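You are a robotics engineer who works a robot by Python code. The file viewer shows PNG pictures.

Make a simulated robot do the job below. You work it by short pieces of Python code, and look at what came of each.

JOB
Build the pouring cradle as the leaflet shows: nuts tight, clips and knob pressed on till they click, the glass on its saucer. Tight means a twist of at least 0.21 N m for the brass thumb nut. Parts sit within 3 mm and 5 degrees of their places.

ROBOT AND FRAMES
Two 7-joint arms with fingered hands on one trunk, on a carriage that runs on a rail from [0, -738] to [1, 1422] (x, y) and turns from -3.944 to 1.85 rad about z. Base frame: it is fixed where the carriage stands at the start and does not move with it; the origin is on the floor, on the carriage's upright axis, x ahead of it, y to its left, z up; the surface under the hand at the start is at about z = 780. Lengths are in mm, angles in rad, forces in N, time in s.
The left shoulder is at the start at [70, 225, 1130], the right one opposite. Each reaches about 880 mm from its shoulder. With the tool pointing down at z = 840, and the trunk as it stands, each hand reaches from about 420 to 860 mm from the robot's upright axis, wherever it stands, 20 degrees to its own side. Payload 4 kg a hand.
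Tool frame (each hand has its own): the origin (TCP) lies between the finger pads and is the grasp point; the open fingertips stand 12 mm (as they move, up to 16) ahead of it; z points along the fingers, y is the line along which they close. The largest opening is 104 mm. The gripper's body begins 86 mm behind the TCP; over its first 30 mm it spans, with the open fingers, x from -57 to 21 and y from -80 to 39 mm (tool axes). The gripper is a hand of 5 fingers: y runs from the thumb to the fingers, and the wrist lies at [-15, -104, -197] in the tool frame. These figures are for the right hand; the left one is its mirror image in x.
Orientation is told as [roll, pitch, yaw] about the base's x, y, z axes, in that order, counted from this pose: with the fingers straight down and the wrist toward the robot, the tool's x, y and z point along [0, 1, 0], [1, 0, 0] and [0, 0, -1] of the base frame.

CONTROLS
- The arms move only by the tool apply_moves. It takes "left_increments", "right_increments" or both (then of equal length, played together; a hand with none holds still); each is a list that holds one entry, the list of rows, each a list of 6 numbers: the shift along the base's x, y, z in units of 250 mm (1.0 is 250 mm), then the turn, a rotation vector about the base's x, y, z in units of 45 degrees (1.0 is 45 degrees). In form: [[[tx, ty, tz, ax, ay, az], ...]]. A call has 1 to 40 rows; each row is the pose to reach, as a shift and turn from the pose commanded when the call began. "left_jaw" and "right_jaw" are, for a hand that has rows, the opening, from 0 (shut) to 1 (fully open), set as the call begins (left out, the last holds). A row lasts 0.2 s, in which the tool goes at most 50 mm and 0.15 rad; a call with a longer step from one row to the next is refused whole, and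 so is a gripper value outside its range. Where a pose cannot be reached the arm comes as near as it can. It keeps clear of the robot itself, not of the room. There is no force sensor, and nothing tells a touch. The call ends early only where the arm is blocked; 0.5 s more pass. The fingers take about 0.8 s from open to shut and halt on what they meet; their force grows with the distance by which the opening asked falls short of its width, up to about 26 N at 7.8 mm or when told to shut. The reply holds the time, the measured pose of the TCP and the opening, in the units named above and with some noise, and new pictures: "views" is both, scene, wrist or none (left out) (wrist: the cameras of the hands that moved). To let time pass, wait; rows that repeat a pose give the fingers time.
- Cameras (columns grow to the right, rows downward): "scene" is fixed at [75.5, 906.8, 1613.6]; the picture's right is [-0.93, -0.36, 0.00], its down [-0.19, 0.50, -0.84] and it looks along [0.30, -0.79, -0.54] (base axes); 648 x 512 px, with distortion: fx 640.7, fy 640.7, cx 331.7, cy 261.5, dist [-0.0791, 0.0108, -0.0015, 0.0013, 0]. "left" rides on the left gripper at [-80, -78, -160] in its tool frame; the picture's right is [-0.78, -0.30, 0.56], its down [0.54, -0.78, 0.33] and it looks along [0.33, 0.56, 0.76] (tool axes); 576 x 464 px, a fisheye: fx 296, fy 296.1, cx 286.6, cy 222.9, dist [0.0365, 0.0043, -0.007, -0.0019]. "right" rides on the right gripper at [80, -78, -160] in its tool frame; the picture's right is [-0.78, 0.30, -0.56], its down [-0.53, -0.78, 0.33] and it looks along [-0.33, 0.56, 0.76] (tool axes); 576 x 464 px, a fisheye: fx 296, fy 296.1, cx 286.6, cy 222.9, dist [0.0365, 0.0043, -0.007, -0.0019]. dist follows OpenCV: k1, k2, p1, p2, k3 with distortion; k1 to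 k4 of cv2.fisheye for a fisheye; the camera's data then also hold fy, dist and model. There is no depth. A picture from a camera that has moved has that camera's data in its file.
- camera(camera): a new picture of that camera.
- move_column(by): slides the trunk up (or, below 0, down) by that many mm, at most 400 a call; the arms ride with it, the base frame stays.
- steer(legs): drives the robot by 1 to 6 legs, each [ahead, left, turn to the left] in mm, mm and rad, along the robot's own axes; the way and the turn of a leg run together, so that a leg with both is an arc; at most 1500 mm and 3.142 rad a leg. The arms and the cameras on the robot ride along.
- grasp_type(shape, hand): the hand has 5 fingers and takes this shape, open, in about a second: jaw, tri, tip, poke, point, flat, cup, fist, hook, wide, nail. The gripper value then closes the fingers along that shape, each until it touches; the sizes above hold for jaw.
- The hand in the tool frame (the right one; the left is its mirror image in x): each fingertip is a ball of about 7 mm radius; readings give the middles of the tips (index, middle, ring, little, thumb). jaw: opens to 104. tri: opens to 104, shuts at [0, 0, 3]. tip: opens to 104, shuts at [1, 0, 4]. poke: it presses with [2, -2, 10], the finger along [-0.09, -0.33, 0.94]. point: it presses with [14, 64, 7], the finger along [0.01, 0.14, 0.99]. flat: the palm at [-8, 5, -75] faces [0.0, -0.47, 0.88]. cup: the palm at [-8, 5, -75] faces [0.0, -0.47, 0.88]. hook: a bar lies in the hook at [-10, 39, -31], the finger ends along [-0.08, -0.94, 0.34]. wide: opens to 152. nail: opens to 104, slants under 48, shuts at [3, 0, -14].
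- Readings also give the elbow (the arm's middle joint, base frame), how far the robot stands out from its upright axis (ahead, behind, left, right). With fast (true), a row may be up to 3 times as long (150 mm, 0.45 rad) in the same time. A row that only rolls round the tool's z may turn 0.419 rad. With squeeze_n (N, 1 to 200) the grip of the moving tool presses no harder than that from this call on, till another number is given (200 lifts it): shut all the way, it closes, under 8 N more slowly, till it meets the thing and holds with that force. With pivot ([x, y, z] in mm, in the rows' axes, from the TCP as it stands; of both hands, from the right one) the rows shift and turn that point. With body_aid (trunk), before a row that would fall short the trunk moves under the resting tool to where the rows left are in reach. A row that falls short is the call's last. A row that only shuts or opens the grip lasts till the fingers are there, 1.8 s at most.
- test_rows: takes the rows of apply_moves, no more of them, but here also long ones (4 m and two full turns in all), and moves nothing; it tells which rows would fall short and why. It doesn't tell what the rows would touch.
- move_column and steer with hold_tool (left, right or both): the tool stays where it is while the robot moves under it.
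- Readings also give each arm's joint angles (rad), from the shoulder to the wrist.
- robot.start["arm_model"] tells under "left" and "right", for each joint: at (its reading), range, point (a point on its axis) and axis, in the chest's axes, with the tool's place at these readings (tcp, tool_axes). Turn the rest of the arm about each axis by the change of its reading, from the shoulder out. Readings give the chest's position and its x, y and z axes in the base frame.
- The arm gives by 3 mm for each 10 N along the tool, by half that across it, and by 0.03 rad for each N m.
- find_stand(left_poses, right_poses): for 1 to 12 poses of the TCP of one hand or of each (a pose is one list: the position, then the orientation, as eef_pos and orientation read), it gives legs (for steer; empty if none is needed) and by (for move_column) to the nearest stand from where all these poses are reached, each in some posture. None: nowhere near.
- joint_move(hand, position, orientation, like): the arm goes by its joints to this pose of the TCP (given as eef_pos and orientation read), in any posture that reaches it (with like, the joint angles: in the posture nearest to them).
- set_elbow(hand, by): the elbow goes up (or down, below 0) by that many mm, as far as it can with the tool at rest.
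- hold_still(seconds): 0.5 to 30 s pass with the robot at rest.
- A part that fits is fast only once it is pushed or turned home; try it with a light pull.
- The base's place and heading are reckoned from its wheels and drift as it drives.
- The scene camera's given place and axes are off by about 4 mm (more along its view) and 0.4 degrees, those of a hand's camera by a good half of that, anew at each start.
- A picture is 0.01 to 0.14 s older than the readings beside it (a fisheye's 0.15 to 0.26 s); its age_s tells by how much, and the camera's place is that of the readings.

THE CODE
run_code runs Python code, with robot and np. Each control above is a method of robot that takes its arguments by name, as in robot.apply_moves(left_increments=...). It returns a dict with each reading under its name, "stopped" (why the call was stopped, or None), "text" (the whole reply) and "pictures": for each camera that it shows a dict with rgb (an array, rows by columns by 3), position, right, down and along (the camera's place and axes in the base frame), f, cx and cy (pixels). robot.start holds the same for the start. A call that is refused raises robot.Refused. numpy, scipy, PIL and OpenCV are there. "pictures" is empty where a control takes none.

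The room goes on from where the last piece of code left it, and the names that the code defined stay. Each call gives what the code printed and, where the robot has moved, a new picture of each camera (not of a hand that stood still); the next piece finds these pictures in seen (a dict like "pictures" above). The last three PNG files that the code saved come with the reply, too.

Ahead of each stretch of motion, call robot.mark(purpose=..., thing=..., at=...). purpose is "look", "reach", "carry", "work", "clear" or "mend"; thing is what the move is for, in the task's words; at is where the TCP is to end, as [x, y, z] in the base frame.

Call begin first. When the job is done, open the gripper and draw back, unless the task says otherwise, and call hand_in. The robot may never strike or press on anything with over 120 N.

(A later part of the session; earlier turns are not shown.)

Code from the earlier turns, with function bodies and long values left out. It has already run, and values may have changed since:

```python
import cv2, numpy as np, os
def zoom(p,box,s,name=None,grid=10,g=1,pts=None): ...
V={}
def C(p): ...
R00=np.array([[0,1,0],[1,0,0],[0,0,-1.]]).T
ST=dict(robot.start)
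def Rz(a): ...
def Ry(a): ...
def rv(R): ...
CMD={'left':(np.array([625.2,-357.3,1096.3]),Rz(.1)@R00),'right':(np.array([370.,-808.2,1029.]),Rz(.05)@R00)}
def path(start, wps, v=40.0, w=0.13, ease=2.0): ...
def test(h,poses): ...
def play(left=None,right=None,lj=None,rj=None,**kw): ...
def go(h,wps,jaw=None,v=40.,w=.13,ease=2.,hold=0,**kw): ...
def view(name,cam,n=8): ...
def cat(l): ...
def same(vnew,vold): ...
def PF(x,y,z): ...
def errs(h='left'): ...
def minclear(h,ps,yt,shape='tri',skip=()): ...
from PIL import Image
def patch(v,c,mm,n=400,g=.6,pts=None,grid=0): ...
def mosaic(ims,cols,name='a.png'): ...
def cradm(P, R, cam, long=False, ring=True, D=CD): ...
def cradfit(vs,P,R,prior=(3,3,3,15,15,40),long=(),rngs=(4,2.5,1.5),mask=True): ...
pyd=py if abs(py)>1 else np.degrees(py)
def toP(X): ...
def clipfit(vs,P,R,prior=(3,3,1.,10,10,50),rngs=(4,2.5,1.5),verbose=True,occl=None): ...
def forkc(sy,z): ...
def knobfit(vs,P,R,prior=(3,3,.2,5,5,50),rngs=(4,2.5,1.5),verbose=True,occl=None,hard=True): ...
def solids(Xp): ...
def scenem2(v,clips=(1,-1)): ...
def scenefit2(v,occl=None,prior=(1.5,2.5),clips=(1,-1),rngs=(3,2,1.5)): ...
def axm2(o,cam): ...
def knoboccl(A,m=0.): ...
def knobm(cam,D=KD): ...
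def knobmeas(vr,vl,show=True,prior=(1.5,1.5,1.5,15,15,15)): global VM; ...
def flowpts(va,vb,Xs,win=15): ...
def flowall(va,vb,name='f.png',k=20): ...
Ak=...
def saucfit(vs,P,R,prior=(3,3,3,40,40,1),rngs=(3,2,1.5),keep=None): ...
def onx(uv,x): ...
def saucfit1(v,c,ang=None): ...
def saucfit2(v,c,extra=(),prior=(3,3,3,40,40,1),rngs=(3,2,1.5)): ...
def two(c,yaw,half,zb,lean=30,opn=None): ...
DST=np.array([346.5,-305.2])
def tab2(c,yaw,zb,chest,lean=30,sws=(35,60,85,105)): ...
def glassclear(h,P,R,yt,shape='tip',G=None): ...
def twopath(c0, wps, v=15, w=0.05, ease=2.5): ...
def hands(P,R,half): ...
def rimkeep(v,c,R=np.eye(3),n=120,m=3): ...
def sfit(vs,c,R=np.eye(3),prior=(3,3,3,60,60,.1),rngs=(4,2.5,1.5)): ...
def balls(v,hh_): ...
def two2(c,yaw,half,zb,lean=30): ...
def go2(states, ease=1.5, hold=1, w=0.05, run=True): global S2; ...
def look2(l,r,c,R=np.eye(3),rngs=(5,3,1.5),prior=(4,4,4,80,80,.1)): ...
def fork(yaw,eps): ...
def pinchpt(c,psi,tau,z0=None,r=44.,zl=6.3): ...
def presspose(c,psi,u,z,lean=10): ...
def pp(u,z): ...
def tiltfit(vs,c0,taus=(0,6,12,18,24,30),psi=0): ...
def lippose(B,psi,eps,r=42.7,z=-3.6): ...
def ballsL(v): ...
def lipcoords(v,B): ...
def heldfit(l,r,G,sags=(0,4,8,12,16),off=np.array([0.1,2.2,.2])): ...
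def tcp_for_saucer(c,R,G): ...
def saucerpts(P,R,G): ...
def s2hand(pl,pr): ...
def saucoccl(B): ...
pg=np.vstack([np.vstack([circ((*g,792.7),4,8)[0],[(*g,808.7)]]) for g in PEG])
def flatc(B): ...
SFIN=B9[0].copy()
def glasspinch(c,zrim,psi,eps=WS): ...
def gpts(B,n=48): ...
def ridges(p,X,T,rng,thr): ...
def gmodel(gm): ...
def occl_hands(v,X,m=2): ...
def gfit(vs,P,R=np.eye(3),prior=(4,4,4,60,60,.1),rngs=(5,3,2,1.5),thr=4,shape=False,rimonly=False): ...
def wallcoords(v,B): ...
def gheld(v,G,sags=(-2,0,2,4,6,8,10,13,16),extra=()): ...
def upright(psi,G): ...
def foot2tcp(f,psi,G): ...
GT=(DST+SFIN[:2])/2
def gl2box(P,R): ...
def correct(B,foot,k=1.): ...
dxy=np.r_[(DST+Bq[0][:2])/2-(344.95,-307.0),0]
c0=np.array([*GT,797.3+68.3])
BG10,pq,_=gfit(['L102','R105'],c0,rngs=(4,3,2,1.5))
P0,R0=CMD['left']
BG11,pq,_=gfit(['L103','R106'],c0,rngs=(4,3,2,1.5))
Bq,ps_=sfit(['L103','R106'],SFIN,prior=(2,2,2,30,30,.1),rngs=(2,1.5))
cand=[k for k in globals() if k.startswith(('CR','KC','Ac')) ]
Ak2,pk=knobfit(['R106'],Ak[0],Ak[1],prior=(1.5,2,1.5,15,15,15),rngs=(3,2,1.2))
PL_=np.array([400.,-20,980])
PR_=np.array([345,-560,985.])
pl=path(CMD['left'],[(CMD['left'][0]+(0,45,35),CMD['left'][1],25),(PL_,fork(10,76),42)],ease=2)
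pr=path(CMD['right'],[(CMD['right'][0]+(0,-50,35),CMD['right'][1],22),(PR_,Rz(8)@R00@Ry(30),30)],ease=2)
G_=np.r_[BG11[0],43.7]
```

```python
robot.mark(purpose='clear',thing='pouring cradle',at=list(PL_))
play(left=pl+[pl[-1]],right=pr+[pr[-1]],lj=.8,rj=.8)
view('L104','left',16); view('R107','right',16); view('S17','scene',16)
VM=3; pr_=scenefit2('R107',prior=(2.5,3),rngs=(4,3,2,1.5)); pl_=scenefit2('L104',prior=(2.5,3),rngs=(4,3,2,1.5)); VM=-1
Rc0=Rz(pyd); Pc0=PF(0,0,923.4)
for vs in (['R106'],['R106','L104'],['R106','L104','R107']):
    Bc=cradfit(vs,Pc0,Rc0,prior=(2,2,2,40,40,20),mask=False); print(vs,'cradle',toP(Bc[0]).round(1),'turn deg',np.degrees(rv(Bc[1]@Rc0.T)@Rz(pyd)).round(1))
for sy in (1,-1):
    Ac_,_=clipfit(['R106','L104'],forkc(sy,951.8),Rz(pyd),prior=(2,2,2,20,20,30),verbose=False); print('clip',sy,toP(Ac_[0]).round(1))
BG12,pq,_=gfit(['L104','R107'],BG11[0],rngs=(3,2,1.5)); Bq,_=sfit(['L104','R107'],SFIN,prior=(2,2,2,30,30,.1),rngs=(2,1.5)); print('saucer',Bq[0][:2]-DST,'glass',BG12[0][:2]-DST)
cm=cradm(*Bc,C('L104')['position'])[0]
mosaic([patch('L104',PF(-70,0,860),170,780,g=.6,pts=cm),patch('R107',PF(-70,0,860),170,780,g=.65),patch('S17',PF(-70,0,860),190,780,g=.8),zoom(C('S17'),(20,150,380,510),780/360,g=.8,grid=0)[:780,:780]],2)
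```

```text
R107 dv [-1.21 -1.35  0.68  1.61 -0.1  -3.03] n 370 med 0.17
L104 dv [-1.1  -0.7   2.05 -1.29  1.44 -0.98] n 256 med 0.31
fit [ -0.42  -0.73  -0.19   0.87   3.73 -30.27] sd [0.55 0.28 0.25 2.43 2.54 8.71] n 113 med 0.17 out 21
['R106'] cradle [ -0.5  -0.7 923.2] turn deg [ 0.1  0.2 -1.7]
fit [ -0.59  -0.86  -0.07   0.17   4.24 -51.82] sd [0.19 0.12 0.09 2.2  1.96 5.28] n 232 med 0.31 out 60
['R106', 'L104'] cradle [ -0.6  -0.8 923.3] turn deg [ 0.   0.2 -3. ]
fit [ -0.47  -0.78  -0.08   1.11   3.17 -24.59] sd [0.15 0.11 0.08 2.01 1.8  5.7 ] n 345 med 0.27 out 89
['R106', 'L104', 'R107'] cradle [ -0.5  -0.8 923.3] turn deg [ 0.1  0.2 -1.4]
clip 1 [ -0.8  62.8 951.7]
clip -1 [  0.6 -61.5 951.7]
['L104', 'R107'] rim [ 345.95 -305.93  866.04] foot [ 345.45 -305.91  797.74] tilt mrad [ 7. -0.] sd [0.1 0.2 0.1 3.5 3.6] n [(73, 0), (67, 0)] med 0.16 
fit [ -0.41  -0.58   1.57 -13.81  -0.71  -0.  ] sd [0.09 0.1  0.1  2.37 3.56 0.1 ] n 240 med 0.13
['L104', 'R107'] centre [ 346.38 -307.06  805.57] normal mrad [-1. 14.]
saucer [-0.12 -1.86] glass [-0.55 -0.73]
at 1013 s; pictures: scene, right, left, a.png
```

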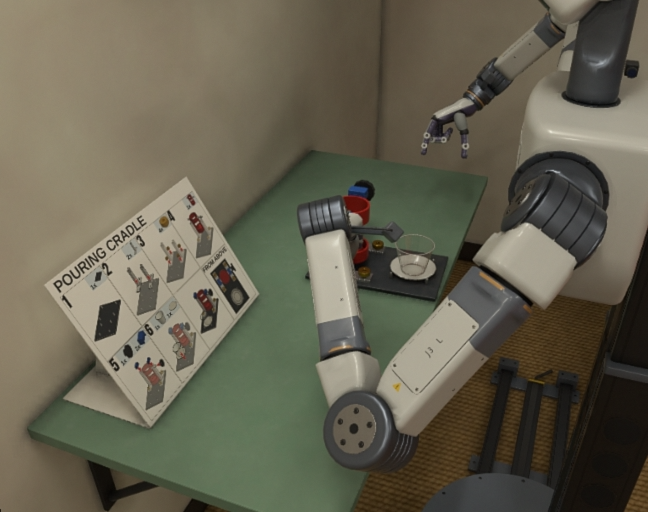

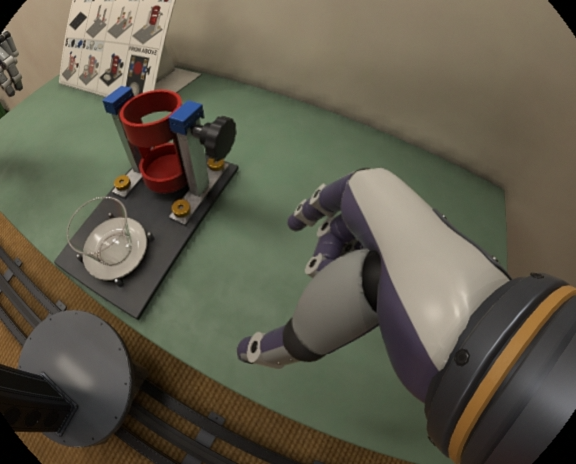

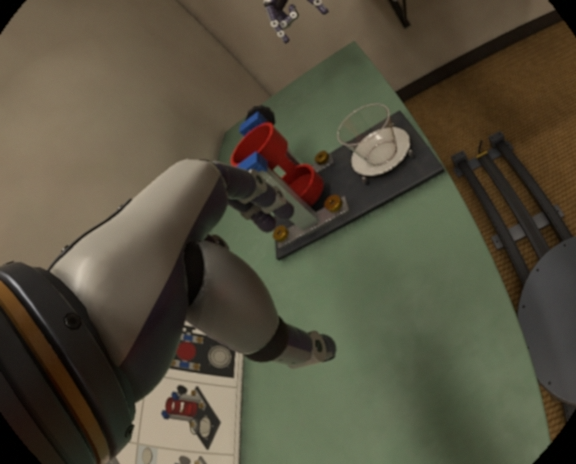

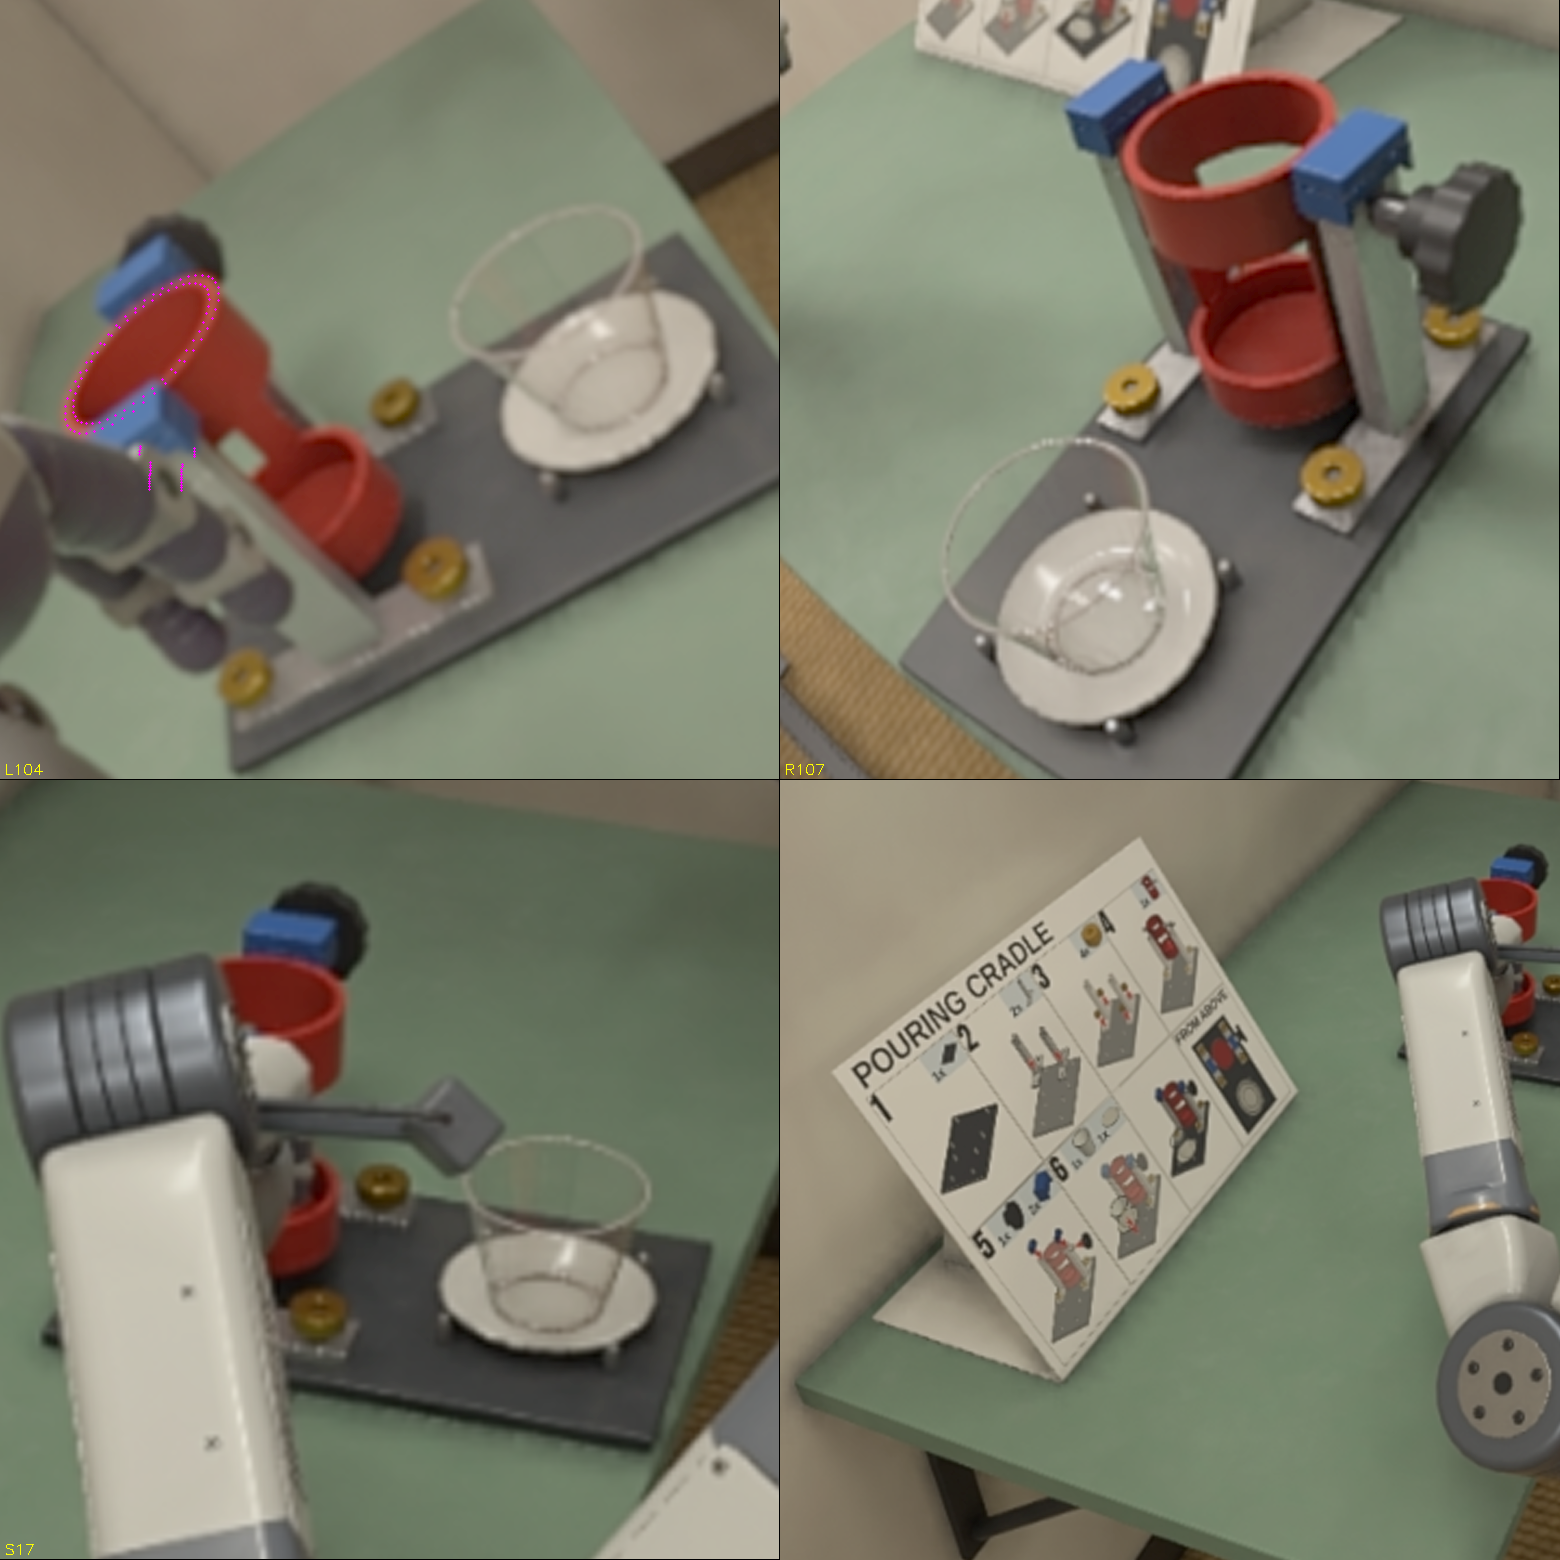

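Request:
hand_in()

```text
Handed in.
```

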